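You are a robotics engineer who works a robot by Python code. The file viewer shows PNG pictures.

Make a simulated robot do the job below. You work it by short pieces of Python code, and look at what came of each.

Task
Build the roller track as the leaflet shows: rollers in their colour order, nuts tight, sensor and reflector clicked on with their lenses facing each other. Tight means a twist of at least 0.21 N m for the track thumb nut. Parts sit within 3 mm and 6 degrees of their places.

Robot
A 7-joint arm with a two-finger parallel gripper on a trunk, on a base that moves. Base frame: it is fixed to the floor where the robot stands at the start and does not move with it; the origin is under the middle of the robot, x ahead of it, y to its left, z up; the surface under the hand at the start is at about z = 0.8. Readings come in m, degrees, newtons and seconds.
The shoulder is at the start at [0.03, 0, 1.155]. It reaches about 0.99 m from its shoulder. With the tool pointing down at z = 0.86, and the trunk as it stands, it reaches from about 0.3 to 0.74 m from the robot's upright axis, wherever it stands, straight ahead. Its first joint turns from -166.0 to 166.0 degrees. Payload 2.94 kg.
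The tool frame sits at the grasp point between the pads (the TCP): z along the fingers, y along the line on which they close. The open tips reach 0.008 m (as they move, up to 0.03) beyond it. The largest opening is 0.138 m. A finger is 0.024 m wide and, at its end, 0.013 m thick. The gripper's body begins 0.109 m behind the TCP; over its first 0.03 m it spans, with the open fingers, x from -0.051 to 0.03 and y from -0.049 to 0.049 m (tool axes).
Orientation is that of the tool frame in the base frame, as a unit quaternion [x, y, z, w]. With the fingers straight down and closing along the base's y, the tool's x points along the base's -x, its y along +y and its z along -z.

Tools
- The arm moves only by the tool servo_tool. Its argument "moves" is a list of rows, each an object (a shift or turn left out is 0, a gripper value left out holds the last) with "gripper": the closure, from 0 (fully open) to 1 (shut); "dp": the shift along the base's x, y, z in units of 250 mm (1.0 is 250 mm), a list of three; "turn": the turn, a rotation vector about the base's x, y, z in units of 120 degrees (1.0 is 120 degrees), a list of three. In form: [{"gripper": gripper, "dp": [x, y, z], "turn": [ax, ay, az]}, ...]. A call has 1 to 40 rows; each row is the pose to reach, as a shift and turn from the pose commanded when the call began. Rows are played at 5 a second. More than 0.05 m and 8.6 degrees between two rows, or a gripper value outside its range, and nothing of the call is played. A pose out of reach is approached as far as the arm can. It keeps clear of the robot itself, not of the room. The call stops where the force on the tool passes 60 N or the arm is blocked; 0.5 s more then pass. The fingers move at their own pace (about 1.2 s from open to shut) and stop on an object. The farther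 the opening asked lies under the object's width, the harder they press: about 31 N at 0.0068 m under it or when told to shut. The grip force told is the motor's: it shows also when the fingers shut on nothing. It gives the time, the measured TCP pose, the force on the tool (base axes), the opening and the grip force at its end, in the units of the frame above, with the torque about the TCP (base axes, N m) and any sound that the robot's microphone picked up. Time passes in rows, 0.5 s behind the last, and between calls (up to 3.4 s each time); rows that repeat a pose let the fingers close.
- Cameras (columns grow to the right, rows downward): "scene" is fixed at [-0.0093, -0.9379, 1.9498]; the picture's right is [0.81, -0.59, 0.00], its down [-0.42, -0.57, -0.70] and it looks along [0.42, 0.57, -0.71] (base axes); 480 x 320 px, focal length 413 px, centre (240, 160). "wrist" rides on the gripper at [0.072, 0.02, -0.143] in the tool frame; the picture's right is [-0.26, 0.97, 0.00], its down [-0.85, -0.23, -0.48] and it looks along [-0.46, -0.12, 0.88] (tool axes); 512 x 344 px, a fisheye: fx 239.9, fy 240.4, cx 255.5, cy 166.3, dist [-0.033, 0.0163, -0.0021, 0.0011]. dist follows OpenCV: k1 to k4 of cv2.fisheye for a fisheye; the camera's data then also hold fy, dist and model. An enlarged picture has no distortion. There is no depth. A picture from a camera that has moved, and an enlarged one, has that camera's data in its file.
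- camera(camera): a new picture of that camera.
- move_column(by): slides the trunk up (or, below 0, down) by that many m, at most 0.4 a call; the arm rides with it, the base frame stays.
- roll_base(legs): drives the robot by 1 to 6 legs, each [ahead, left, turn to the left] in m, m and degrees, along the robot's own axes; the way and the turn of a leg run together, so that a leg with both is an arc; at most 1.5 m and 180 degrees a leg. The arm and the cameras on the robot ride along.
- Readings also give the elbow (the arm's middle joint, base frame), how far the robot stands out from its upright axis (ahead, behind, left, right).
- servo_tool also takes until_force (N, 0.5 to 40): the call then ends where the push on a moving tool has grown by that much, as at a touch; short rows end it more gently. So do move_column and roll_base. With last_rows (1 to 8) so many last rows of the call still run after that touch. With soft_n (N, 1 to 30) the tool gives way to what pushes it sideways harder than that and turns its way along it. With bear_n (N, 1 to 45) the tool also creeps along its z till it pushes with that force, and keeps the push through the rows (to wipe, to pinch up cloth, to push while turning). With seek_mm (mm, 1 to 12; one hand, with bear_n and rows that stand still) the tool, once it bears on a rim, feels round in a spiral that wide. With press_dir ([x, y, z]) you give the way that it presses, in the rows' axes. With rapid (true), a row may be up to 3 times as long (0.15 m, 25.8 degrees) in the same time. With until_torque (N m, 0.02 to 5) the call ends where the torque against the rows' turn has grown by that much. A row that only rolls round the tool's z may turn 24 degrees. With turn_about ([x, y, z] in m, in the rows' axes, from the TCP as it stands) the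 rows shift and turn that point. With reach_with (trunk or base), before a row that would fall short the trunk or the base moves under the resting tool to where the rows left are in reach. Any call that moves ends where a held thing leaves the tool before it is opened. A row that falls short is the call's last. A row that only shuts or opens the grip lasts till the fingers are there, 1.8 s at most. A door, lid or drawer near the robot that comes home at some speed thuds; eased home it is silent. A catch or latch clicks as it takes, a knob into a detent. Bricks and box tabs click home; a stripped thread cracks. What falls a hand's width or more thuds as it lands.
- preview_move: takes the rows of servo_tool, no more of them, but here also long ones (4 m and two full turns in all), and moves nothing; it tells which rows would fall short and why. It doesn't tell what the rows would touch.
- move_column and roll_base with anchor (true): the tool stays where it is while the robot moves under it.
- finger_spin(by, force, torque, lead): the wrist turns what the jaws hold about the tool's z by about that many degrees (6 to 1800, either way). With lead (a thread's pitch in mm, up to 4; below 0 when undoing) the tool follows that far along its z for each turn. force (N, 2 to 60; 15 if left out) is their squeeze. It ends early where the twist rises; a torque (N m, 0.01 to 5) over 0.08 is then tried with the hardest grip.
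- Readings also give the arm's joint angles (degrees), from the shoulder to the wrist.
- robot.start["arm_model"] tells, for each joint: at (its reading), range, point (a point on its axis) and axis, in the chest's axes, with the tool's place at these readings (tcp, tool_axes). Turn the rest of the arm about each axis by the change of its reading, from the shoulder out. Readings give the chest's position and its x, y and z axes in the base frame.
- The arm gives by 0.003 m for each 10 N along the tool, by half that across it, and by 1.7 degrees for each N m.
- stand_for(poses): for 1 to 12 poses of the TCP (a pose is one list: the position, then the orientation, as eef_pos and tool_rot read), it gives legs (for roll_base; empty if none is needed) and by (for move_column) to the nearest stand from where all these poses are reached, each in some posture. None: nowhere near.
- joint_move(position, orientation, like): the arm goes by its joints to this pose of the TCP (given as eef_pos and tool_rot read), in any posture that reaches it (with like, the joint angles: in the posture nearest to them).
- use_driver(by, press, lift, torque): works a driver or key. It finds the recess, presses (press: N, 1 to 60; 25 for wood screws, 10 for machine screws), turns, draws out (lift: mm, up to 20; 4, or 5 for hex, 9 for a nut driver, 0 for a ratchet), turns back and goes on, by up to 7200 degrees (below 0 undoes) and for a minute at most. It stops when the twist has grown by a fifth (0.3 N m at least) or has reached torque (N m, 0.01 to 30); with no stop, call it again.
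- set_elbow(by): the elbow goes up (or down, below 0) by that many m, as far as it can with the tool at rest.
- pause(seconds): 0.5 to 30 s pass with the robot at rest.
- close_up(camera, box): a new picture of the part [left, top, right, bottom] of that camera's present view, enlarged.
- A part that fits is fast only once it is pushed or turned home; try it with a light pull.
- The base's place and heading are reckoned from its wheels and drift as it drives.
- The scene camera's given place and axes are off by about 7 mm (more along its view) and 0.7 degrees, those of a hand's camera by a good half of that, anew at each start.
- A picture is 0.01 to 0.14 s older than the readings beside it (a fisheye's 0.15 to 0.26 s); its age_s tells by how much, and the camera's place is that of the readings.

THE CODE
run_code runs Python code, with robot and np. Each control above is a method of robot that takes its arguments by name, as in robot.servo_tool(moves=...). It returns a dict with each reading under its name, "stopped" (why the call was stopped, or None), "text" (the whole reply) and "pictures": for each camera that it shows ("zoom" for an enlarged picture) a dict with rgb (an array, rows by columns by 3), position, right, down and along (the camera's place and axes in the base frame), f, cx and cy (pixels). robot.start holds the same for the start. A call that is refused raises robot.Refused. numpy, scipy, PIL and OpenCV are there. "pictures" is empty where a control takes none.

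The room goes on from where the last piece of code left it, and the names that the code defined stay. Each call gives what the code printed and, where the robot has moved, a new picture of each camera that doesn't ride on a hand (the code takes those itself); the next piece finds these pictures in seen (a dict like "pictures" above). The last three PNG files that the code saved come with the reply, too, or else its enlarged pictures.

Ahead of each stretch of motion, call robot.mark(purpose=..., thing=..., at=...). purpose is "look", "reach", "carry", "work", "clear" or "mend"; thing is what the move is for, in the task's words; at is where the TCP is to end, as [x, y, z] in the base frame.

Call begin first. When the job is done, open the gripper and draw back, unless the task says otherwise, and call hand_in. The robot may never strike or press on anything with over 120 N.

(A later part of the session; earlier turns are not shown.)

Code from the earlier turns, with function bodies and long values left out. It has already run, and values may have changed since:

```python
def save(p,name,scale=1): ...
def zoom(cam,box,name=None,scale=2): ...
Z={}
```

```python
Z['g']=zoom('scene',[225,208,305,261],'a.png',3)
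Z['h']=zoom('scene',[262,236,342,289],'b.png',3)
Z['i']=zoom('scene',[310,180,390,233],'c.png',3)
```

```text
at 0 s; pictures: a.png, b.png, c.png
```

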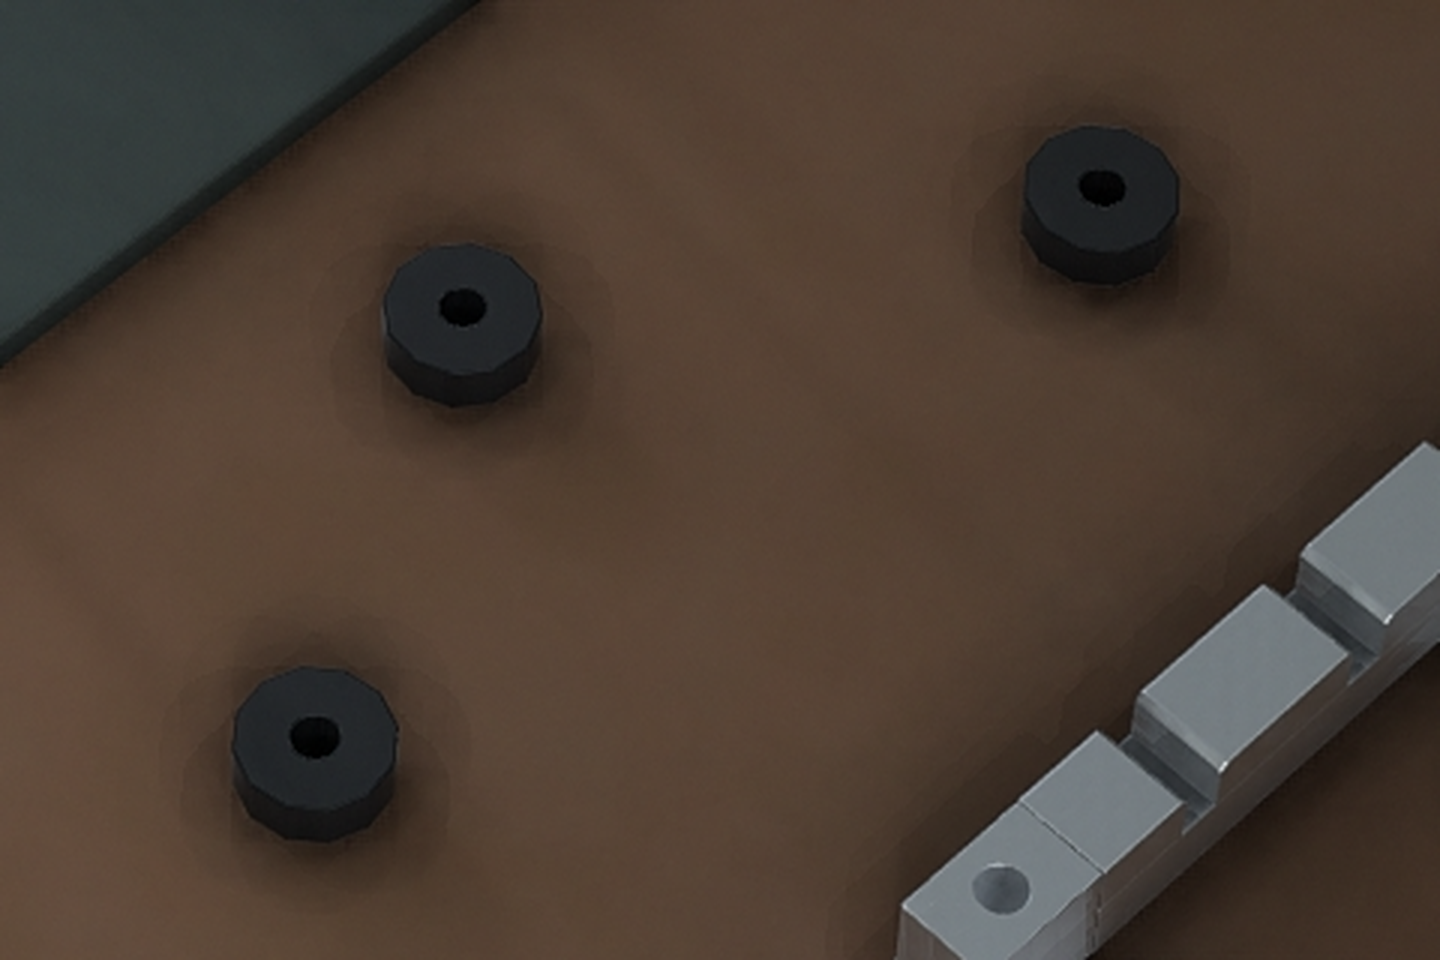

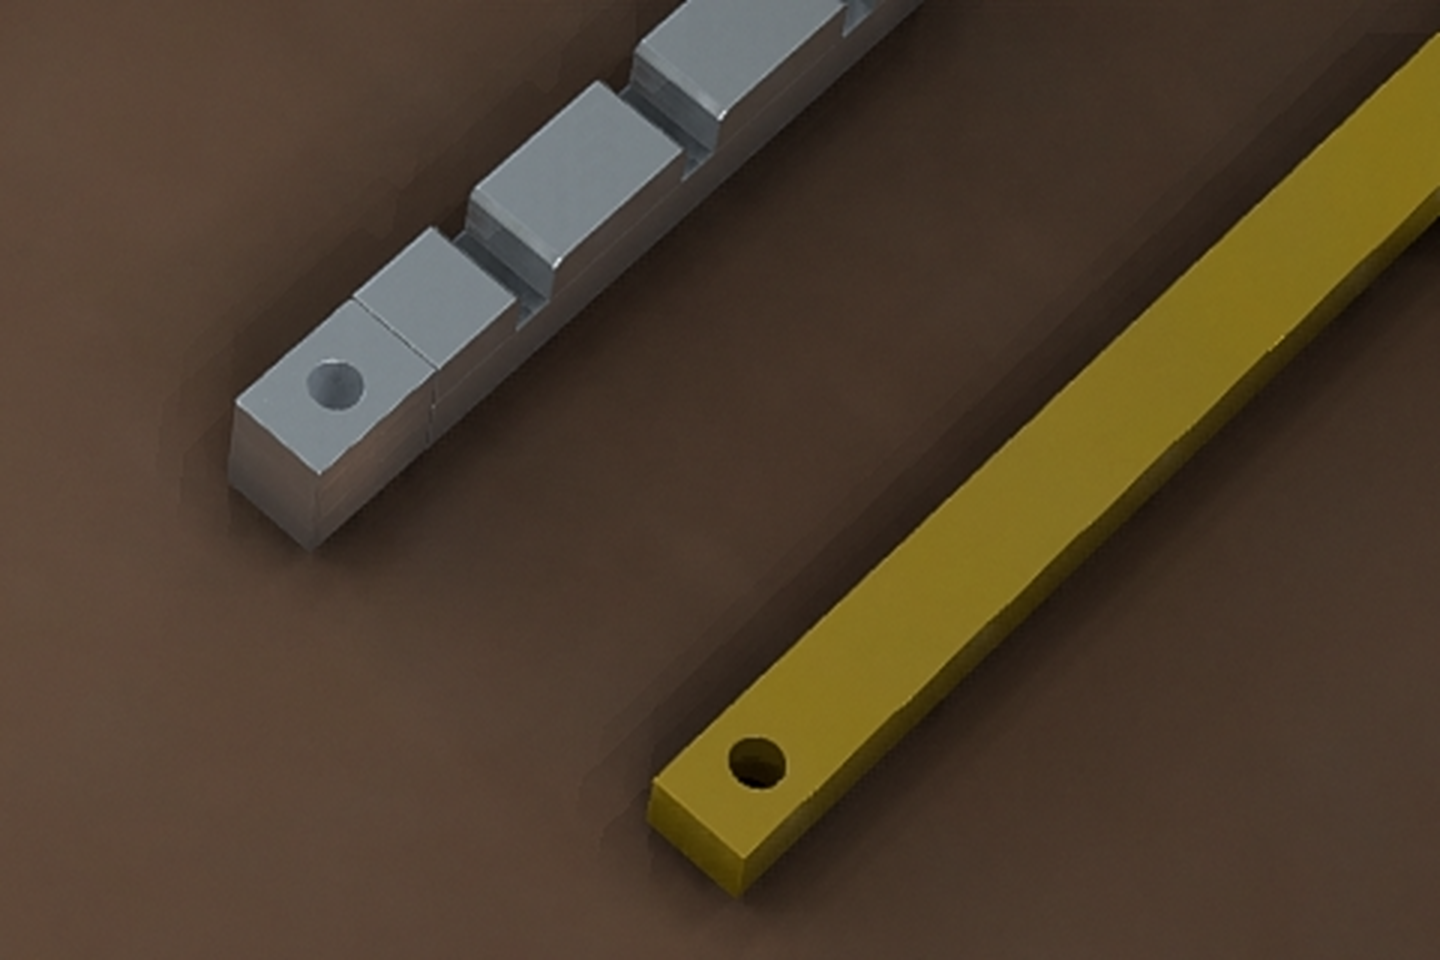

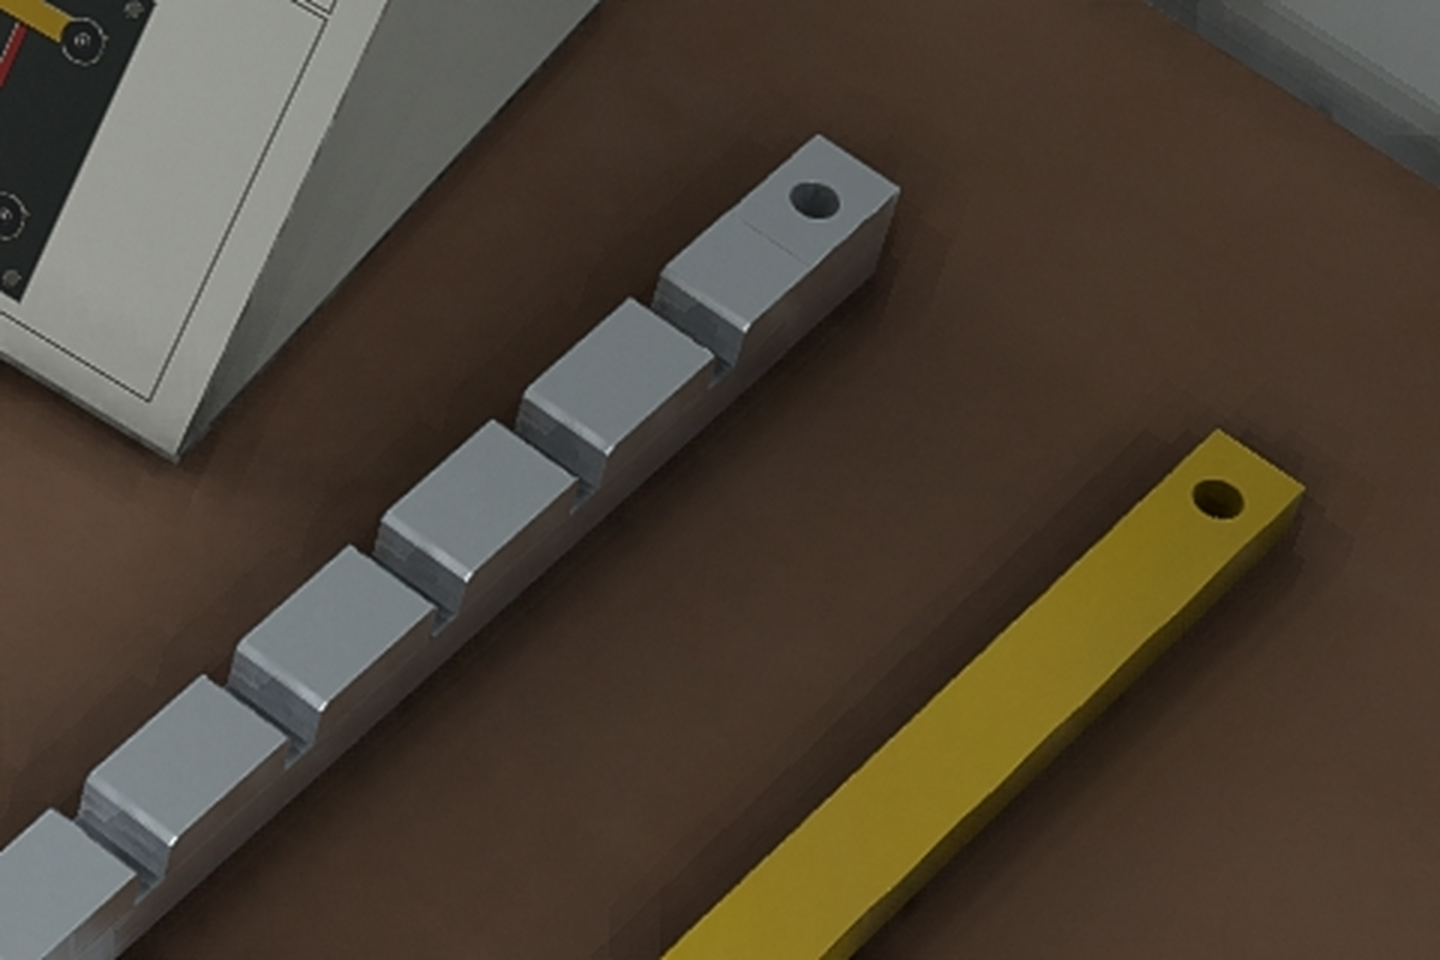

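```python
import cv2, pickle
from scipy.spatial.transform import Rotation as Rot
from scipy.optimize import least_squares
np.set_printoptions(precision=4,suppress=True,linewidth=160)
def ray(p,u,v):
    if p.get('model')=='fisheye':
        K=np.array([[p['f'],0,p['cx']],[0,p['fy'],p['cy']],[0,0,1]])
        xy=cv2.fisheye.undistortPoints(np.array([[[u,v]]],float),K,np.array(p['dist']))[0,0]
        x,y=xy
    else:
        x=(u-p['cx'])/p['f']; y=(v-p['cy'])/p.get('fy',p['f'])
    d=x*p['right']+y*p['down']+p['along']
    return np.array(p['position']),d/np.linalg.norm(d)
def onz(p,u,v,z):
    o,d=ray(p,u,v); return o+d*(z-o[2])/d[2]
S0=robot.start['pictures']['scene']
for n,(u,v,z) in dict(studNL=(441,438,.885),studFL=(526,388,.885),studNR=(645,616,.885),studFR=(736,555,.885),sp1=(482,356,.83),sp2=(418,284,.83),sp3=(668,259,.83),
   nut0=(469,320,.812),nut1=(752,675,.812),nut2=(859,655,.812),nut3=(728,746,.812),railLa=(317,297,.825),railLb=(529,199,.825),railRa=(842,772,.825),railRb=(1066,574,.825),
   y1a=(525,361,.812),y1b=(727,496,.812),y2a=(912,836,.812),y2b=(1133,623,.812),refl=(312,325,.835),sens=(358,380,.835),
   leafTL=(769,240,1.0),leafBL=(692,455,.8),leafBR=(960,616,.8),leafB2=(1043,524,.8),tabFR=(1307,662,.8),tabFL=(555,180,.8),tabNL=(208,338,.8),tabN=(835,958,.8)).items():
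    print(n,onz(S0,u/3,v/3,z))
W0=robot.camera(camera='wrist')['pictures']['wrist']
Z['w0a']=zoom('wrist',[330,10,470,130],'a.png',3)
Z['w0b']=zoom('wrist',[250,150,410,260],'b.png',3)
Z['w0c']=zoom('wrist',[200,25,330,165],'c.png',3)
for k in ['w0a','w0b','w0c']: print({a:b for a,b in Z[k].items() if a!='rgb'})
```

```text
studNL [0.3776 0.1775 0.885 ]
studFL [0.5112 0.1972 0.885 ]
studNR [ 0.4254 -0.2088  0.885 ]
studFR [ 0.5584 -0.197   0.885 ]
sp1 [0.5226 0.3524 0.83  ]
sp2 [0.5268 0.5599 0.83  ]
sp3 [0.8673 0.3894 0.83  ]
nut0 [0.5559 0.4584 0.812 ]
nut1 [ 0.5049 -0.2993  0.812 ]
nut2 [ 0.6194 -0.3493  0.812 ]
nut3 [ 0.4283 -0.3574  0.812 ]
railLa [0.3927 0.6267 0.825 ]
railLb [0.7828 0.6702 0.825 ]
railRa [ 0.4998 -0.4591  0.825 ]
railRb [ 0.8884 -0.4117  0.825 ]
y1a [0.5752 0.3269 0.812 ]
y1b [ 0.6481 -0.0594  0.812 ]
y2a [ 0.5148 -0.5515  0.812 ]
y2b [ 0.9056 -0.5029  0.812 ]
refl [0.356  0.5543 0.835 ]
sens [0.3577 0.4021 0.835 ]
leafTL [0.8675 0.1437 1.    ]
leafBL [0.6626 0.0385 0.8   ]
leafBR [ 0.7591 -0.3706  0.8   ]
leafB2 [ 0.947  -0.3259  0.8   ]
tabFR [ 1.0312 -0.6534  0.8   ]
tabFL [0.8663 0.731  0.8   ]
tabNL [0.2316 0.663  0.8   ]
tabN [ 0.3758 -0.5979  0.8   ]
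{'position': array([0.3408, 0.1931, 1.2682]), 'right': array([0.2598, 0.9657, 0.0012]), 'down': array([ 0.8491, -0.229 ,  0.4761]), 'along': array([ 0.46  , -0.1227, -0.8793]), 'f': 257.8, 'cx': -40.9, 'cy': 552.6, 'age_s': 0.189}
{'position': array([0.3408, 0.1931, 1.2682]), 'right': array([0.2598, 0.9657, 0.0012]), 'down': array([ 0.8491, -0.229 ,  0.4761]), 'along': array([ 0.46  , -0.1227, -0.8793]), 'f': 607.5, 'cx': 14.6, 'cy': 129.7, 'age_s': 0.189}
{'position': array([0.3408, 0.1931, 1.2682]), 'right': array([0.2598, 0.9657, 0.0012]), 'down': array([ 0.8491, -0.229 ,  0.4761]), 'along': array([ 0.46  , -0.1227, -0.8793]), 'f': 732.9, 'cx': 219.1, 'cy': 515.9, 'age_s': 0.189}
at 0 s; pictures: a.png, b.png, c.png
```

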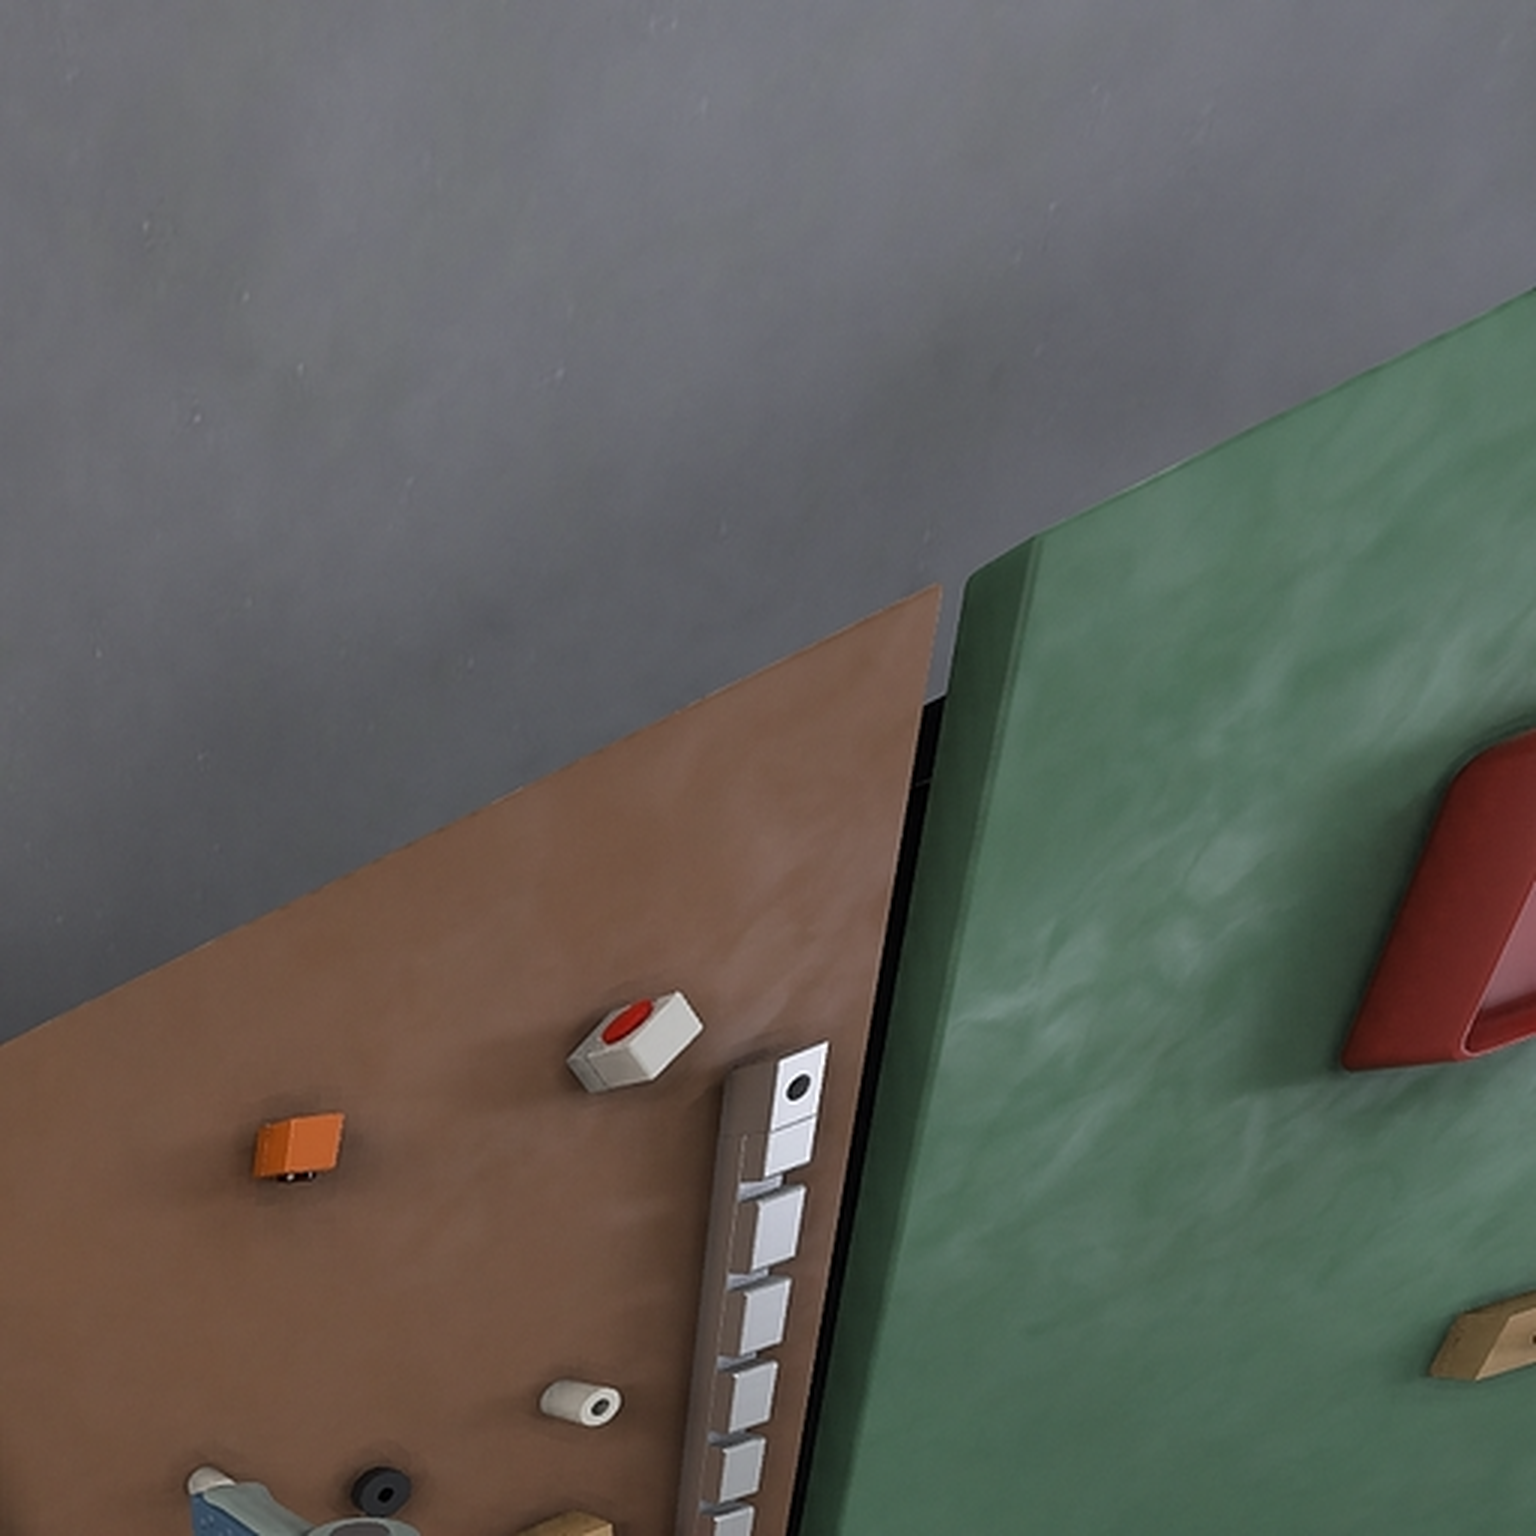

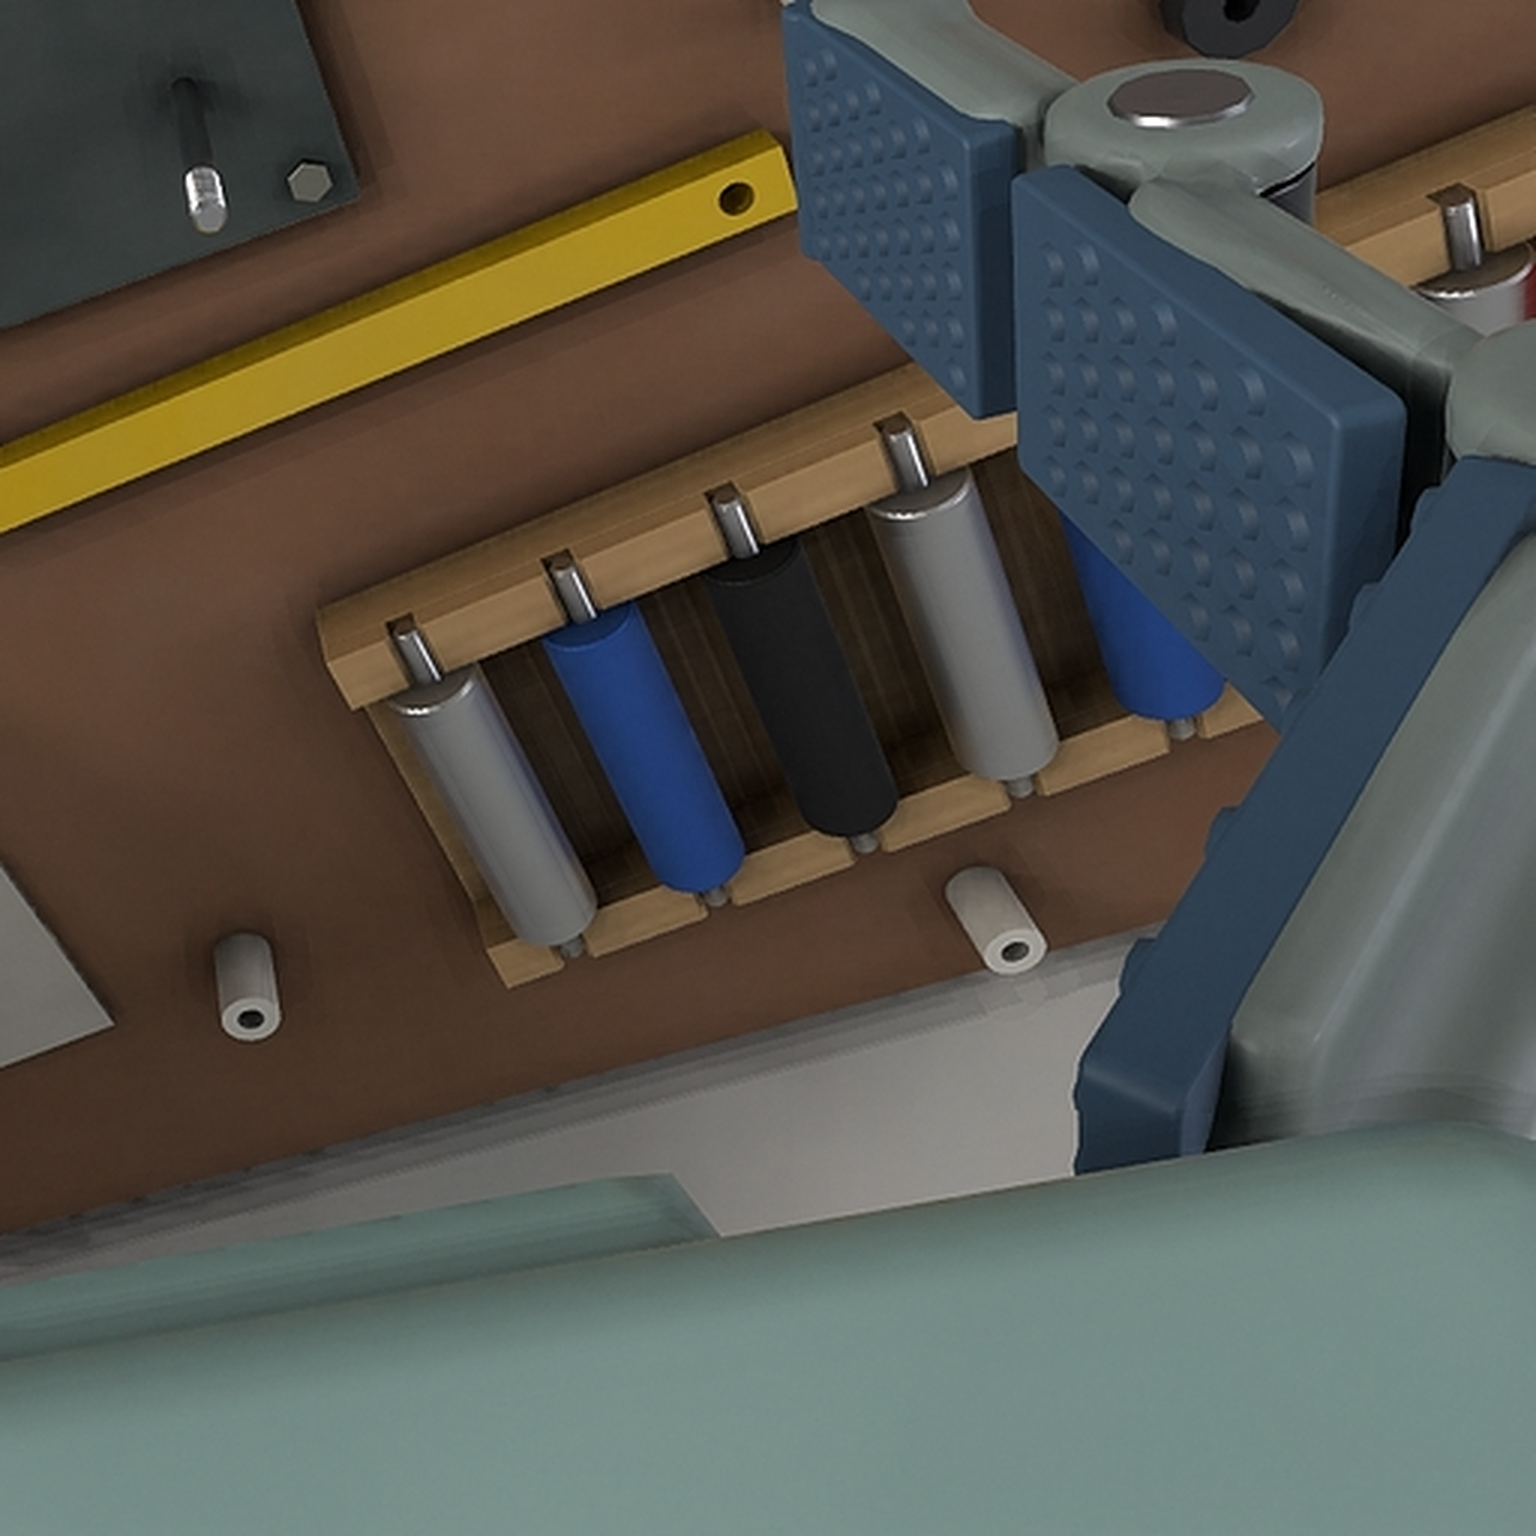

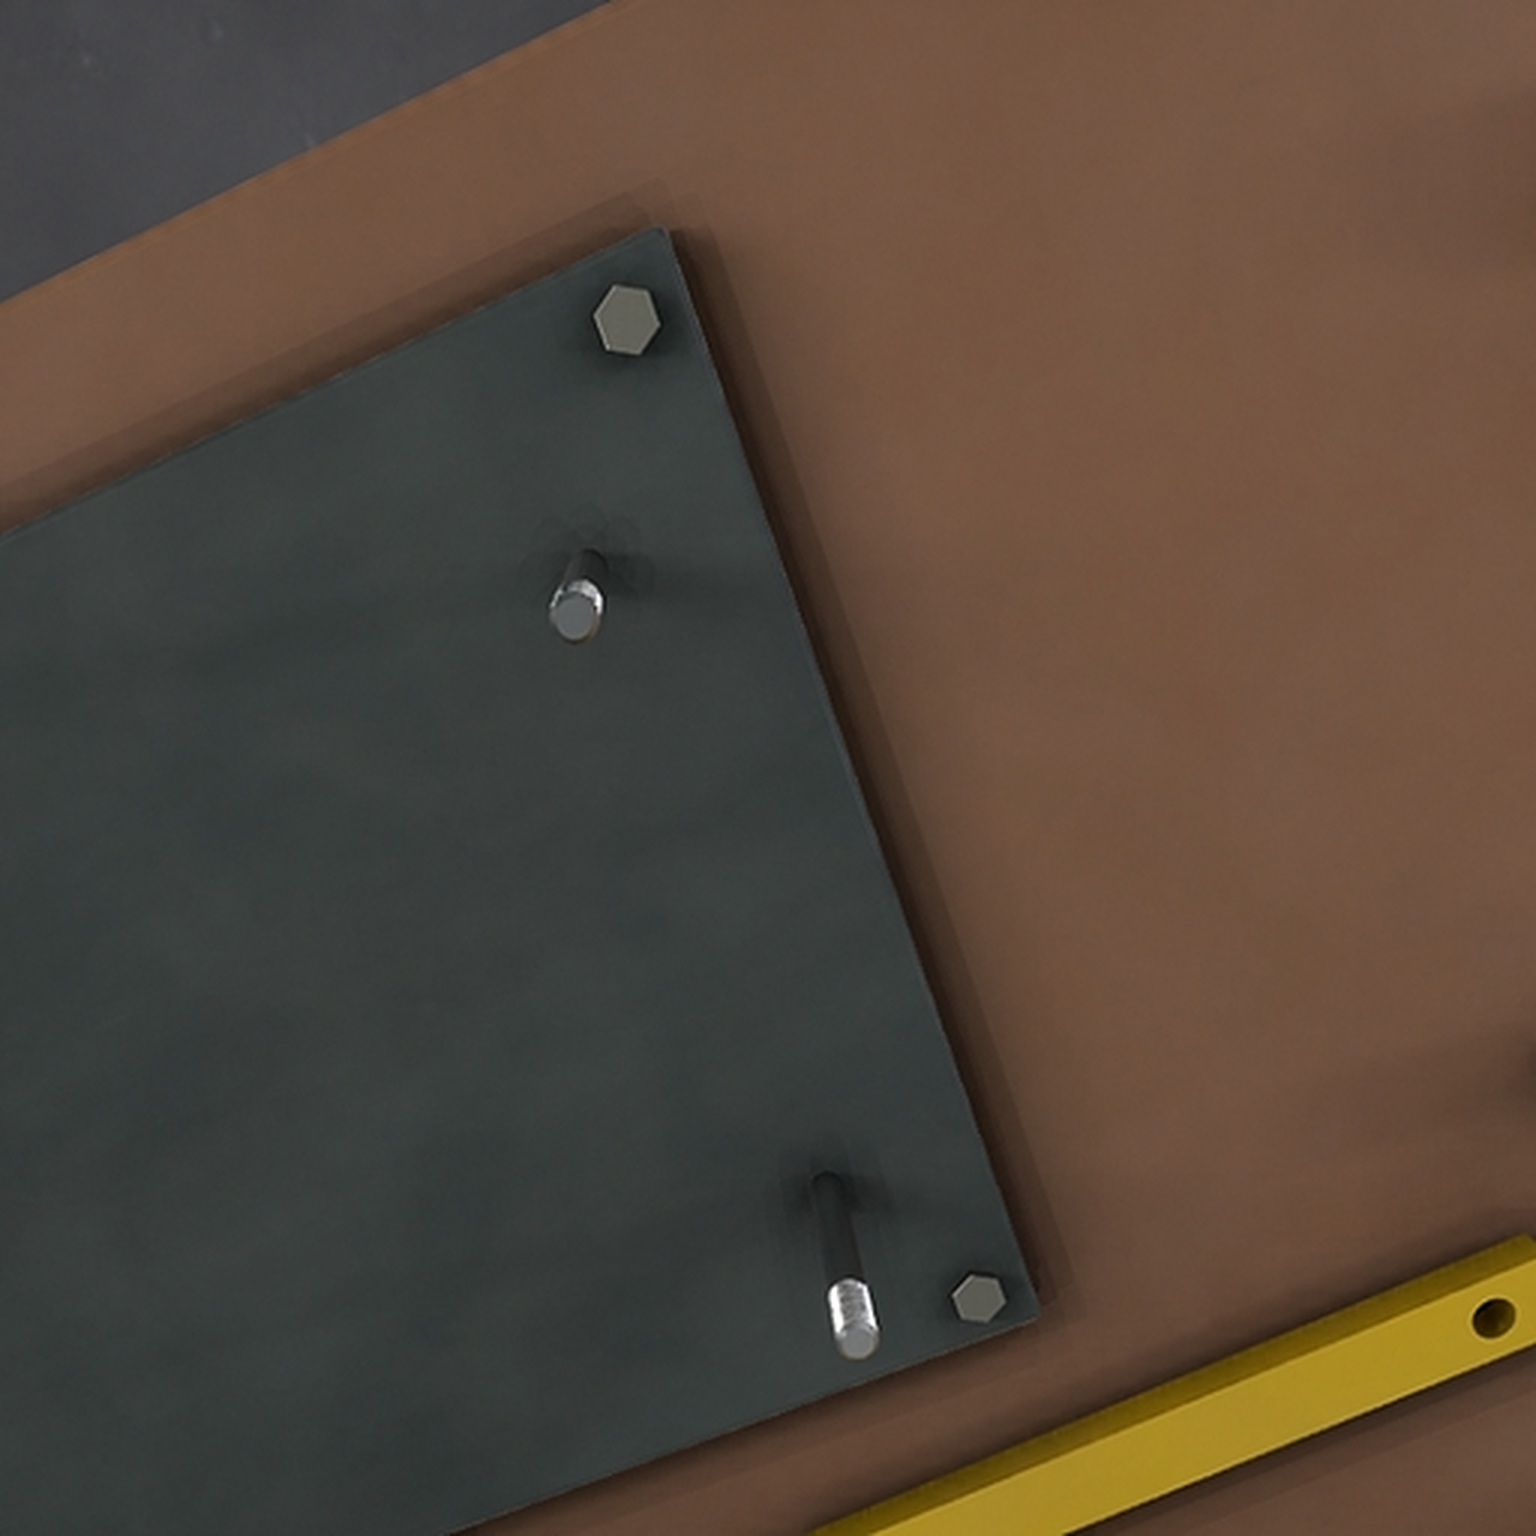

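```python
Z['w0d']=zoom('wrist',[75,100,135,165],'a.png',2)
Z['w0e']=zoom('wrist',[55,145,125,220],'b.png',2)
Z['w0f']=zoom('wrist',[165,175,245,255],'c.png',2)
for k in ['w0d','w0e','w0f']: print({a:b for a,b in Z[k].items() if a in('f','cx','cy')})
```

```text
{'f': 1166.7, 'cx': 1158.6, 'cy': 471.8}
{'f': 922.7, 'cx': 1076.9, 'cy': 167.9}
{'f': 1358.3, 'cx': 571.1, 'cy': -48.2}
at 0 s; pictures: a.png, b.png, c.png
```

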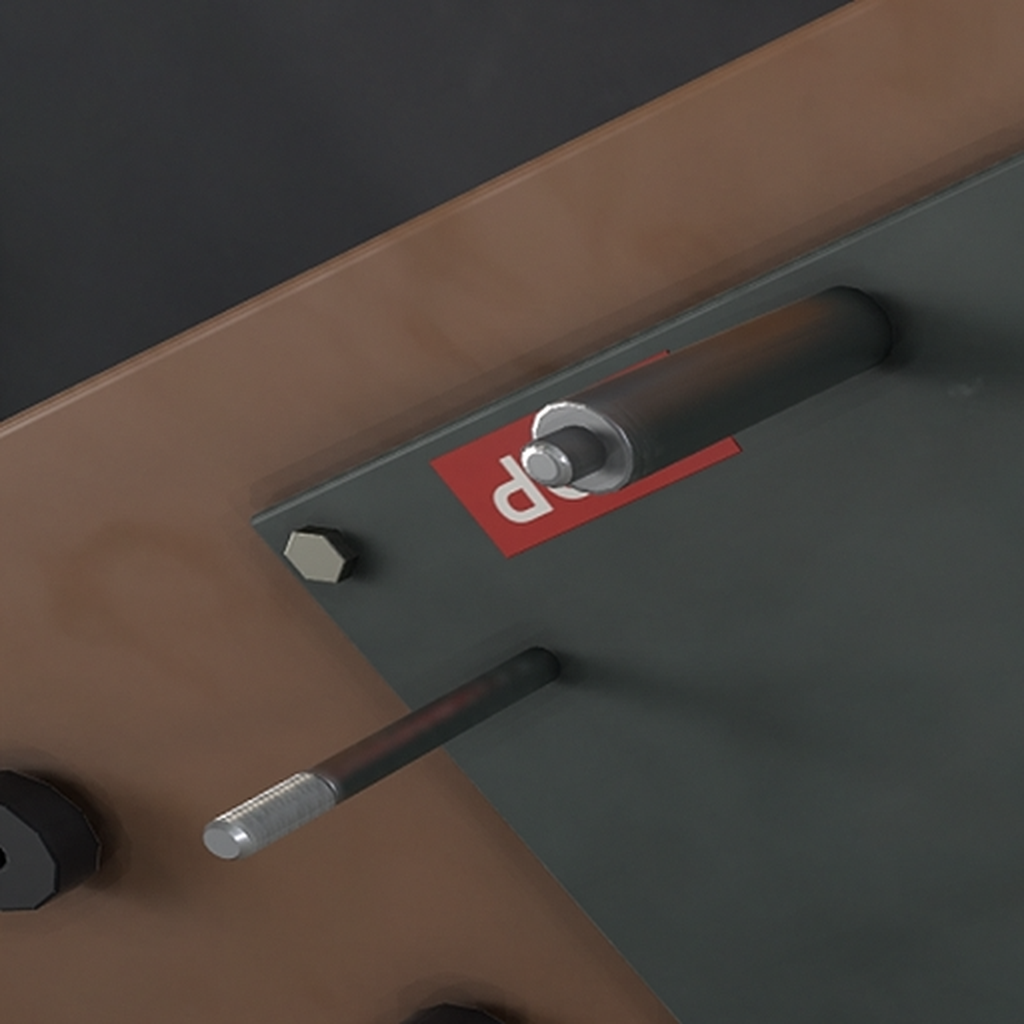

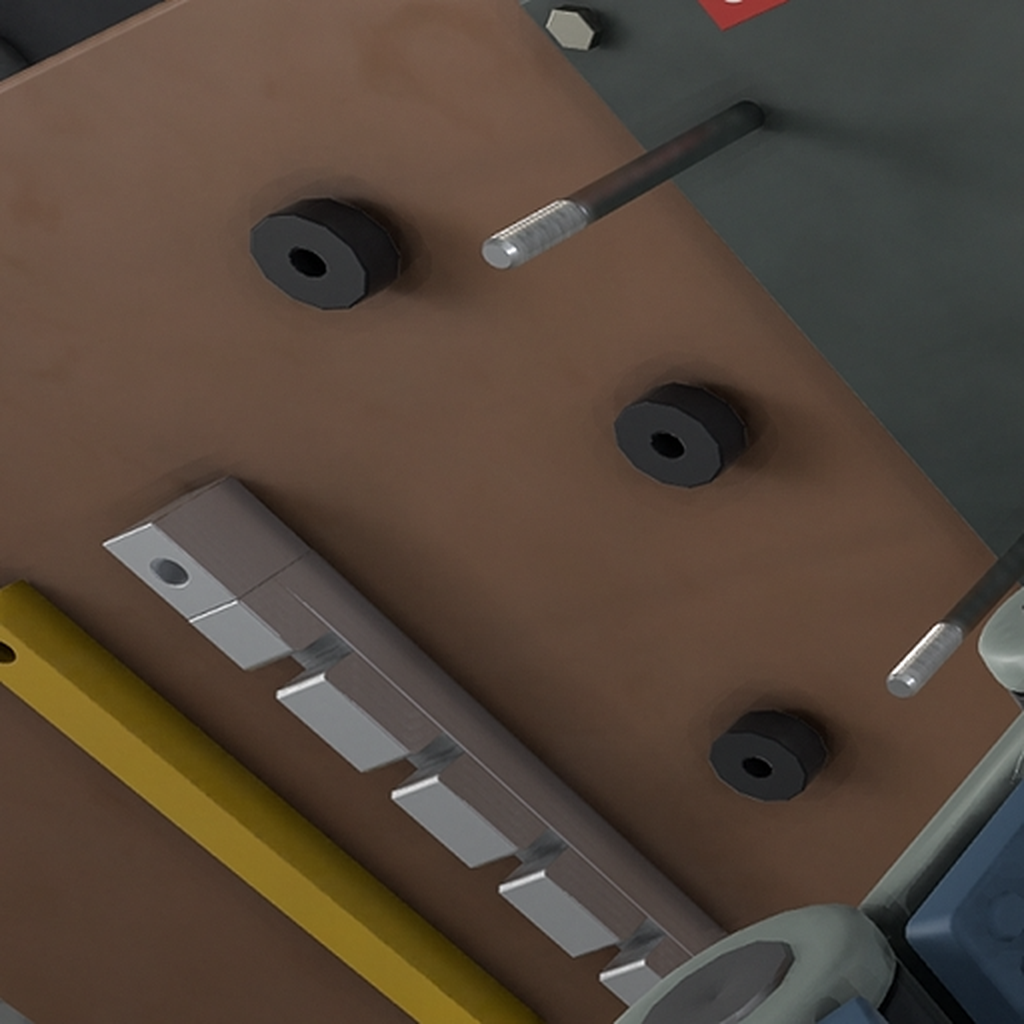

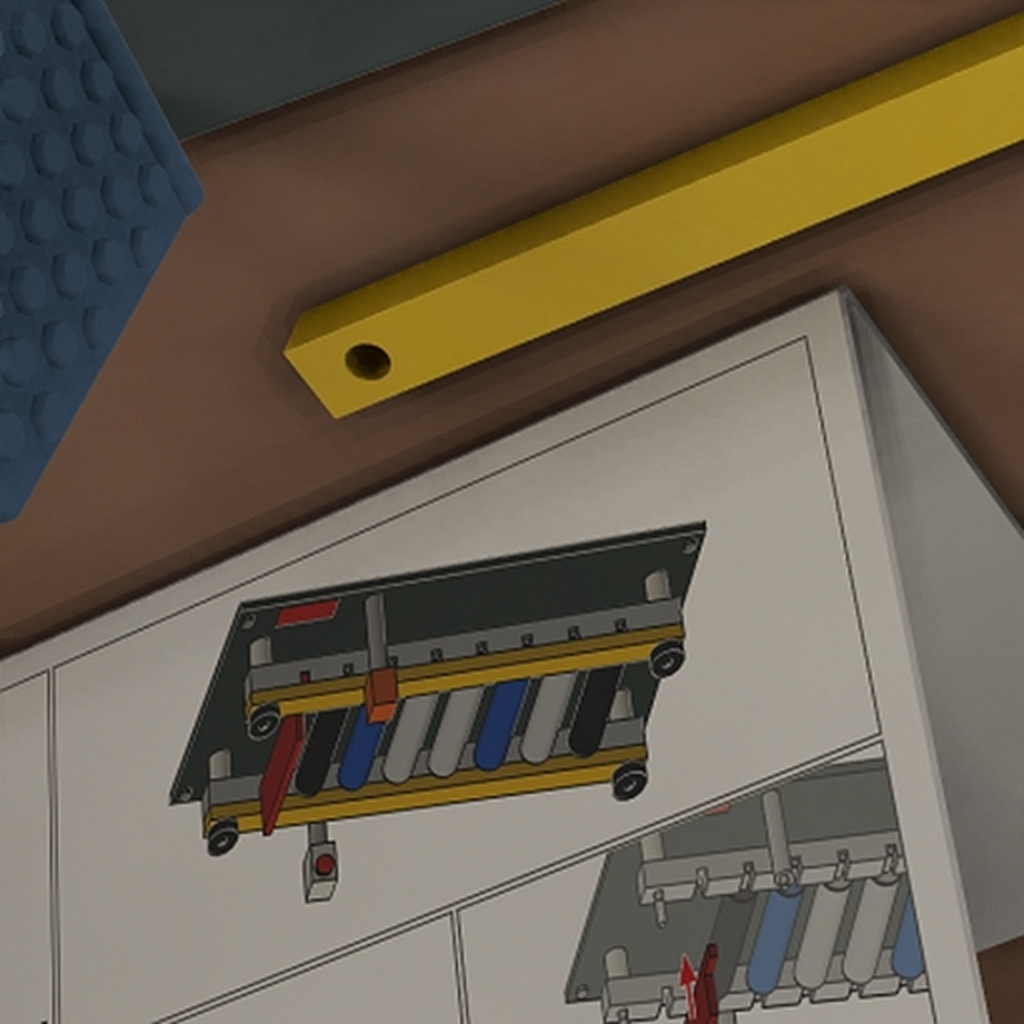

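```python
lib=r'''
import numpy as np, cv2
from PIL import Image, ImageDraw
from scipy.spatial.transform import Rotation as Rot
from scipy.optimize import least_squares
from scipy import ndimage as ndi
def Rc(p):
    M=np.array([p['right'],p['down'],p['along']]).T
    U,_,Vt=np.linalg.svd(M); return U@Vt
def iswrist(p): return np.linalg.norm(np.array(p['position'])-np.array([-0.0093,-0.9379,1.9498]))>0.05
def vkey(p): return tuple(np.round(np.r_[p['position'],p['along'],p['right']],4))
CAL={'s':np.zeros(6),'w':np.zeros(6),'v':{}}
def campose(p,cal=None):
    cal=cal or CAL
    R=Rc(p); o=np.array(p['position'],float)
    c=cal['w'] if iswrist(p) else cal['s']
    o=o+R@c[3:]; R=R@Rot.from_rotvec(c[:3]).as_matrix()
    v=cal['v'].get(vkey(p))
    if v is not None:
        R=Rot.from_rotvec(v[:3]).as_matrix()@R; o=o+v[3:]
    return R,o
def proj(p,X,cal=None):
    R,o=campose(p,cal); q=(np.asarray(X,float)-o)@R
    if p.get('model')=='fisheye':
        r=np.hypot(q[...,0],q[...,1]); th=np.arctan2(r,q[...,2]); k=p['dist']
        td=th*(1+k[0]*th**2+k[1]*th**4+k[2]*th**6+k[3]*th**8)
        return np.stack([p['f']*td*q[...,0]/r+p['cx'],p['fy']*td*q[...,1]/r+p['cy']],-1)
    return np.stack([p['f']*q[...,0]/q[...,2]+p['cx'],p['f']*q[...,1]/q[...,2]+p['cy']],-1)
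def cray(p,u,v):
    if p.get('model')=='fisheye':
        K=np.array([[p['f'],0,p['cx']],[0,p['fy'],p['cy']],[0,0,1]])
        x,y=cv2.fisheye.undistortPoints(np.array([[[u,v]]],float),K,np.array(p['dist']))[0,0]
    else:
        x=(u-p['cx'])/p['f']; y=(v-p['cy'])/p['f']
    d=np.array([x,y,1.]); return d/np.linalg.norm(d)
def ray(p,u,v):
    R,o=campose(p); return o,R@cray(p,u,v)
def onz(p,u,v,z):
    o,d=ray(p,u,v); return o+d*(z-o[2])/d[2]
def tri(rays):
    A=np.zeros((3,3)); b=np.zeros(3)
    for o,d in rays:
        M=np.eye(3)-np.outer(d,d); A+=M; b+=M@o
    X=np.linalg.solve(A,b)
    return X,[float(np.linalg.norm(np.cross(X-o,d))) for o,d in rays]
'''
open('lib.py','w').write(lib); exec(lib)
OBS=[]
def ob(k,s,**pts):
    for n,(u,v) in pts.items(): OBS.append((Z[k],n,u/s,v/s,k))
ob('a',3,railLa=(283,249),sp2=(885,180),nut0=(1191,394),sp1=(1273,604))
ob('b',3,railLb=(564,114),sp3=(1397,482),nut0=(200,845))
ob('c',3,sp3=(947,122),y1a=(92,728),trayNR=(815,799),trayFR=(1251,489))
ob('d',3,sp1=(643,65),y1a=(902,98),studFL=(908,259),studNL=(385,551),boltNL=(245,857),boltFL=(1014,411))
ob('e',3,postN=(298,122),studNR=(817,376),boltNR=(769,836),lab1=(628,763),lab2=(717,694))
ob('f',3,postF=(471,128),studFR=(726,531),boltFR=(936,776),y1b=(670,186),studNR=(187,915))
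ob('g',3,nut1=(463,306),nut2=(1102,188),nut3=(315,737),railRa=(1001,888))
ob('h',3,railRa=(335,385),y2a=(757,763))
ob('i',3,railRb=(815,200),y2b=(1218,499))
ob('w0a',3,railLa=(798,1087),sp2=(600,1406),nut0=(386,1494))
ob('w0b',3,studFL=(208,214),boltFL=(310,181),y1a=(736,198),sp3=(1015,951),sp4=(251,1018),trayNR=(329,662),trayFR=(510,988))
ob('w0c',3,boltNL=(627,319),studNL=(575,617),studFL=(857,1338),boltFL=(979,1298),y1a=(1493,1318))
ob('w0d',2,postN=(542,465),boltNR=(314,556),studNR=(221,841),lab1=(430,461),lab2=(509,557))
ob('w0e',2,boltNR=(570,30),studNR=(498,254),nut3=(308,262),nut1=(667,445),nut2=(757,767),studFR=(901,685),railRa=(169,571))
ob('w0f',2,y1b=(368,361))
GROUPS={'stud':['studNL','studFL','studNR','studFR'],'bolt':['boltNL','boltFL','boltNR','boltFR'],'sp':['sp1','sp2','sp3','sp4'],'nut':['nut0','nut1','nut2','nut3'],
 'rail':['railLa','railLb','railRa','railRb'],'y':['y1a','y1b','y2a','y2b'],'post':['postN','postF'],'tray':['trayNR','trayFR'],'lab':['lab1','lab2']}
P={}
EXTRA=[]
def BA(verbose=True,sv=(np.radians(0.08),0.0004)):
    names=sorted({o[1] for o in OBS})
    for n in names:
        if n not in P:
            o=[o for o in OBS if o[1]==n][0]; P[n]=onz(o[0],o[2],o[3],0.83)
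    vk=sorted({vkey(o[0]) for o in OBS if iswrist(o[0])})
    x0=np.r_[CAL['s'],CAL['w'],np.concatenate([CAL['v'].get(k,np.zeros(6)) for k in vk]),np.concatenate([P[n] for n in names])]
    idx={n:i for i,n in enumerate(names)}
    dirs=np.array([cray(o[0],o[2],o[3]) for o in OBS])
    R0=np.array([Rc(o[0]) for o in OBS]); O0=np.array([o[0]['position'] for o in OBS],float)
    w=np.array([iswrist(o[0]) for o in OBS]); vi=np.array([vk.index(vkey(o[0])) if iswrist(o[0]) else -1 for o in OBS])
    pi=np.array([idx[o[1]] for o in OBS]); sig=np.array([max(0.5/o[0]['f']*dirs[i][2]**1.5,0.0002) for i,o in enumerate(OBS)])
    e1=np.cross(dirs,[0,1,0]); e1/=np.linalg.norm(e1,axis=1)[:,None]; e2=np.cross(dirs,e1)
    nv=len(vk)
    def parts(x):
        s=x[:6];wc=x[6:12];V=np.vstack([x[12:12+6*nv].reshape(-1,6),np.zeros(6)]);X=x[12+6*nv:].reshape(-1,3)
        c=np.where(w[:,None],wc,s)
        o=O0+np.einsum('nij,nj->ni',R0,c[:,3:])+V[vi,3:]
        R=Rot.from_rotvec(V[vi,:3]).as_matrix()@R0@Rot.from_rotvec(c[:,:3]).as_matrix()
        q=np.einsum('nij,ni->nj',R,X[pi]-o); dist=np.linalg.norm(q,axis=1); q/=dist[:,None]
        return s,wc,V,X,np.c_[(q*e1).sum(1),(q*e2).sum(1)],dist
    def res(x):
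        s,wc,V,X,e,dist=parts(x)
        r=[(e/np.hypot(sig,0.00012/dist)[:,None]).ravel(),s[:3]/np.radians(.5),s[3:]/np.array([.005,.005,.01]),wc[:3]/np.radians(.3),wc[3:]/.003,(V[:,:3]/sv[0]).ravel(),(V[:,3:]/sv[1]).ravel()]
        for g,ns in GROUPS.items():
            zs=np.array([X[idx[n],2] for n in ns if n in idx])
            if len(zs): r.append((zs-zs.mean())/0.0001)
        D={n:X[i] for n,i in idx.items()}
        for f in EXTRA: r.append(np.atleast_1d(f(D)))
        return np.concatenate(r)
    sol=least_squares(res,x0,x_scale=0.001,loss='soft_l1',f_scale=2.0)
    s,wc,V,X,e,dist=parts(sol.x)
    CAL['s']=s.copy();CAL['w']=wc.copy()
    for i,k in enumerate(vk): CAL['v'][k]=V[i].copy()
    C=np.linalg.pinv(sol.jac.T@sol.jac); sd=np.sqrt(np.diag(C))
    for n in names: P[n]=X[idx[n]].copy()
    if verbose:
        print('cost',sol.cost,'n',len(OBS))
        print('scene',np.degrees(s[:3]),s[3:]*1e3,'sd',np.degrees(sd[:3]),sd[3:6]*1e3); print('wrist',np.degrees(wc[:3]),wc[3:]*1e3,'sd',np.degrees(sd[6:9]),sd[9:12]*1e3)
        for i,o in enumerate(OBS):
            m=np.linalg.norm(e[i])*dist[i]*1e3
            if m>0.6: print('  res',o[4],o[1],round(m,2),'mm')
        if verbose>1:
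            for i in range(nv): print('view',vk[i][:3],np.degrees(V[i,:3]),V[i,3:]*1e3)
        for n in names:
            if verbose>1 or n.startswith(('stud','post')): print(n,P[n],np.round(sd[12+6*nv+3*idx[n]:][:3]*1e3,1))
BA(2)
d=lambda a,b:np.linalg.norm(P[a]-P[b])
for a,b in [('studNL','studNR'),('studFL','studFR'),('studNL','studFL'),('studNR','studFR'),('railLa','railLb'),('railRa','railRb'),('y1a','y1b'),('y2a','y2b'),('postN','postF')]: print(a,b,d(a,b),np.degrees(np.arctan2(*(P[b]-P[a])[[1,0]])))
```

```text
cost 7.469878914139537 n 63
scene [ 0.0741 -0.0154 -0.0143] [0.3382 3.5724 4.1007] sd [0.0833 0.1487 0.1585] [4.1322 3.6989 9.0472]
wrist [-0.2039  0.1154  0.0501] [ 0.6139  0.6249 -0.9348] sd [0.1232 0.1327 0.183 ] [2.9589 2.8051 2.8616]
view (np.float64(0.3408), np.float64(0.1931), np.float64(1.2682)) [ 0.0049 -0.0156  0.0007] [0.0046 0.01   0.0197]
boltFL [0.5414 0.2164 0.8086] [3.4 3.3 4.4]
boltFR [ 0.5948 -0.2186  0.8085] [3.4 3.7 4.4]
boltNL [0.3358 0.191  0.8085] [3.  3.  4.4]
boltNR [ 0.3892 -0.2442  0.8086] [2.9 3.5 4.4]
lab1 [ 0.3784 -0.2123  0.8043] [2.9 3.4 4.5]
lab2 [ 0.4003 -0.2092  0.8044] [2.9 3.4 4.5]
nut0 [0.5551 0.4583 0.8097] [3.8 4.3 4.4]
nut1 [ 0.5055 -0.2988  0.8097] [3.1 3.9 4.4]
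nut2 [ 0.6194 -0.3484  0.8097] [3.5 4.3 4.4]
nut3 [ 0.428  -0.357   0.8097] [3.1 4.1 4.4]
postF [ 0.5757 -0.0896  0.8967] [3.3 3.3 4. ]
postN [ 0.3762 -0.1144  0.8967] [2.8 3.1 4. ]
railLa [0.395  0.6317 0.8205] [3.8 5.3 4.4]
railLb [0.7853 0.675  0.8205] [5.3 5.8 4.4]
railRa [ 0.5012 -0.4572  0.8205] [3.3 4.7 4.4]
railRb [ 0.8911 -0.4086  0.8205] [5.  5.1 4.4]
sp1 [0.5247 0.3559 0.8257] [3.5 3.8 4.5]
sp2 [0.5267 0.5618 0.8257] [3.9 4.8 4.5]
sp3 [0.8674 0.3903 0.8257] [5.2 4.3 4.5]
sp4 [0.8307 0.137  0.8257] [4.8 3.6 4.5]
studFL [0.5077 0.1886 0.8909] [3.2 3.1 4. ]
studFR [ 0.5559 -0.2     0.8909] [3.2 3.6 4. ]
studNL [0.3745 0.1725 0.8909] [2.9 3.  4. ]
studNR [ 0.4222 -0.2167  0.891 ] [2.9 3.4 4. ]
trayFR [0.8433 0.2249 0.822 ] [4.8 3.7 4.5]
trayNR [0.6921 0.191  0.822 ] [4.  3.4 4.5]
y1a [0.5764 0.3277 0.8089] [3.7 3.6 4.5]
y1b [ 0.6485 -0.0576  0.8089] [3.6 3.3 4.5]
y2a [ 0.5165 -0.5496  0.8089] [3.5 5.2 4.5]
y2b [ 0.9062 -0.5015  0.8089] [5.1 5.6 4.5]
studNL studNR 0.3921228607566334 -83.00311116114122
studFL studFR 0.39161846941310363 -82.93618413260097
studNL studFL 0.13423241641411146 6.912061896704382
studNR studFR 0.1346900833157745 7.127025934326807
railLa railLb 0.3926587920533059 6.330842347942914
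railRa railRb 0.39291393373682776 7.111330438889489
y1a y1b 0.39196251947589406 -79.40750582979996
y2a y2b 0.39268402780923317 7.04045317257475
postN postF 0.2009742935257767 7.0901103610890654
at 0 s; pictures: none, as the robot has not moved
```

```python
Z['rb']=zoom('scene',[0,150,240,320],'a.png',3)
Z['w0g']=zoom('wrist',[90,0,260,70],'b.png',2)
def quat(yaw,tilt=0):
    # tool down, tool x along -heading, closing along heading+90; tilt: fingers lean toward heading
    R=Rot.from_euler('z',yaw,degrees=True)*Rot.from_euler('y',180-tilt,degrees=True)
    return R.as_quat()
print(quat(0))
for n,pos,yaw,t in [('sp3',P['sp3'],7,0),('sp3',P['sp3'],7,20),('sp3',P['sp3'],20,35),('sp4',P['sp4'],7,0),('sp4',P['sp4'],7,25),('railL',(P['railLa']+P['railLb'])/2,7,0),('railR',(P['railRa']+P['railRb'])/2,7,0),('y2',(P['y2a']+P['y2b'])/2,7,0),('NL',P['studNL'],7,0)]:
    r=robot.stand_for(poses=[list(map(float,np.r_[pos,quat(yaw,t)]))])
    print(n,t,r['text'] if r else None)
```

```text
[0. 1. 0. 0.]
sp3 0 legs: [[0.3, 0.225, 0.0]]
by: -0.3
sp3 20 legs: [[0.3, 0.15, 0.0]]
by: -0.3
sp3 35 legs: [[0.15, 0.15, 0.0]]
by: -0.1
sp4 0 legs: [[0.3, 0.075, 0.0]]
by: -0.3
sp4 25 legs: [[0.15, 0.0, 0.0]]
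by: 0.0
railL 0 legs: [[0.075, 0.375, 0.0]]
by: 0.0
railR 0 legs: [[0.15, -0.225, 0.0]]
by: 0.0
y2 0 legs: [[0.15, -0.375, 0.0]]
by: 0.0
NL 0 legs: []
by: 0.0
at 0 s; pictures: scene, a.png, b.png
```

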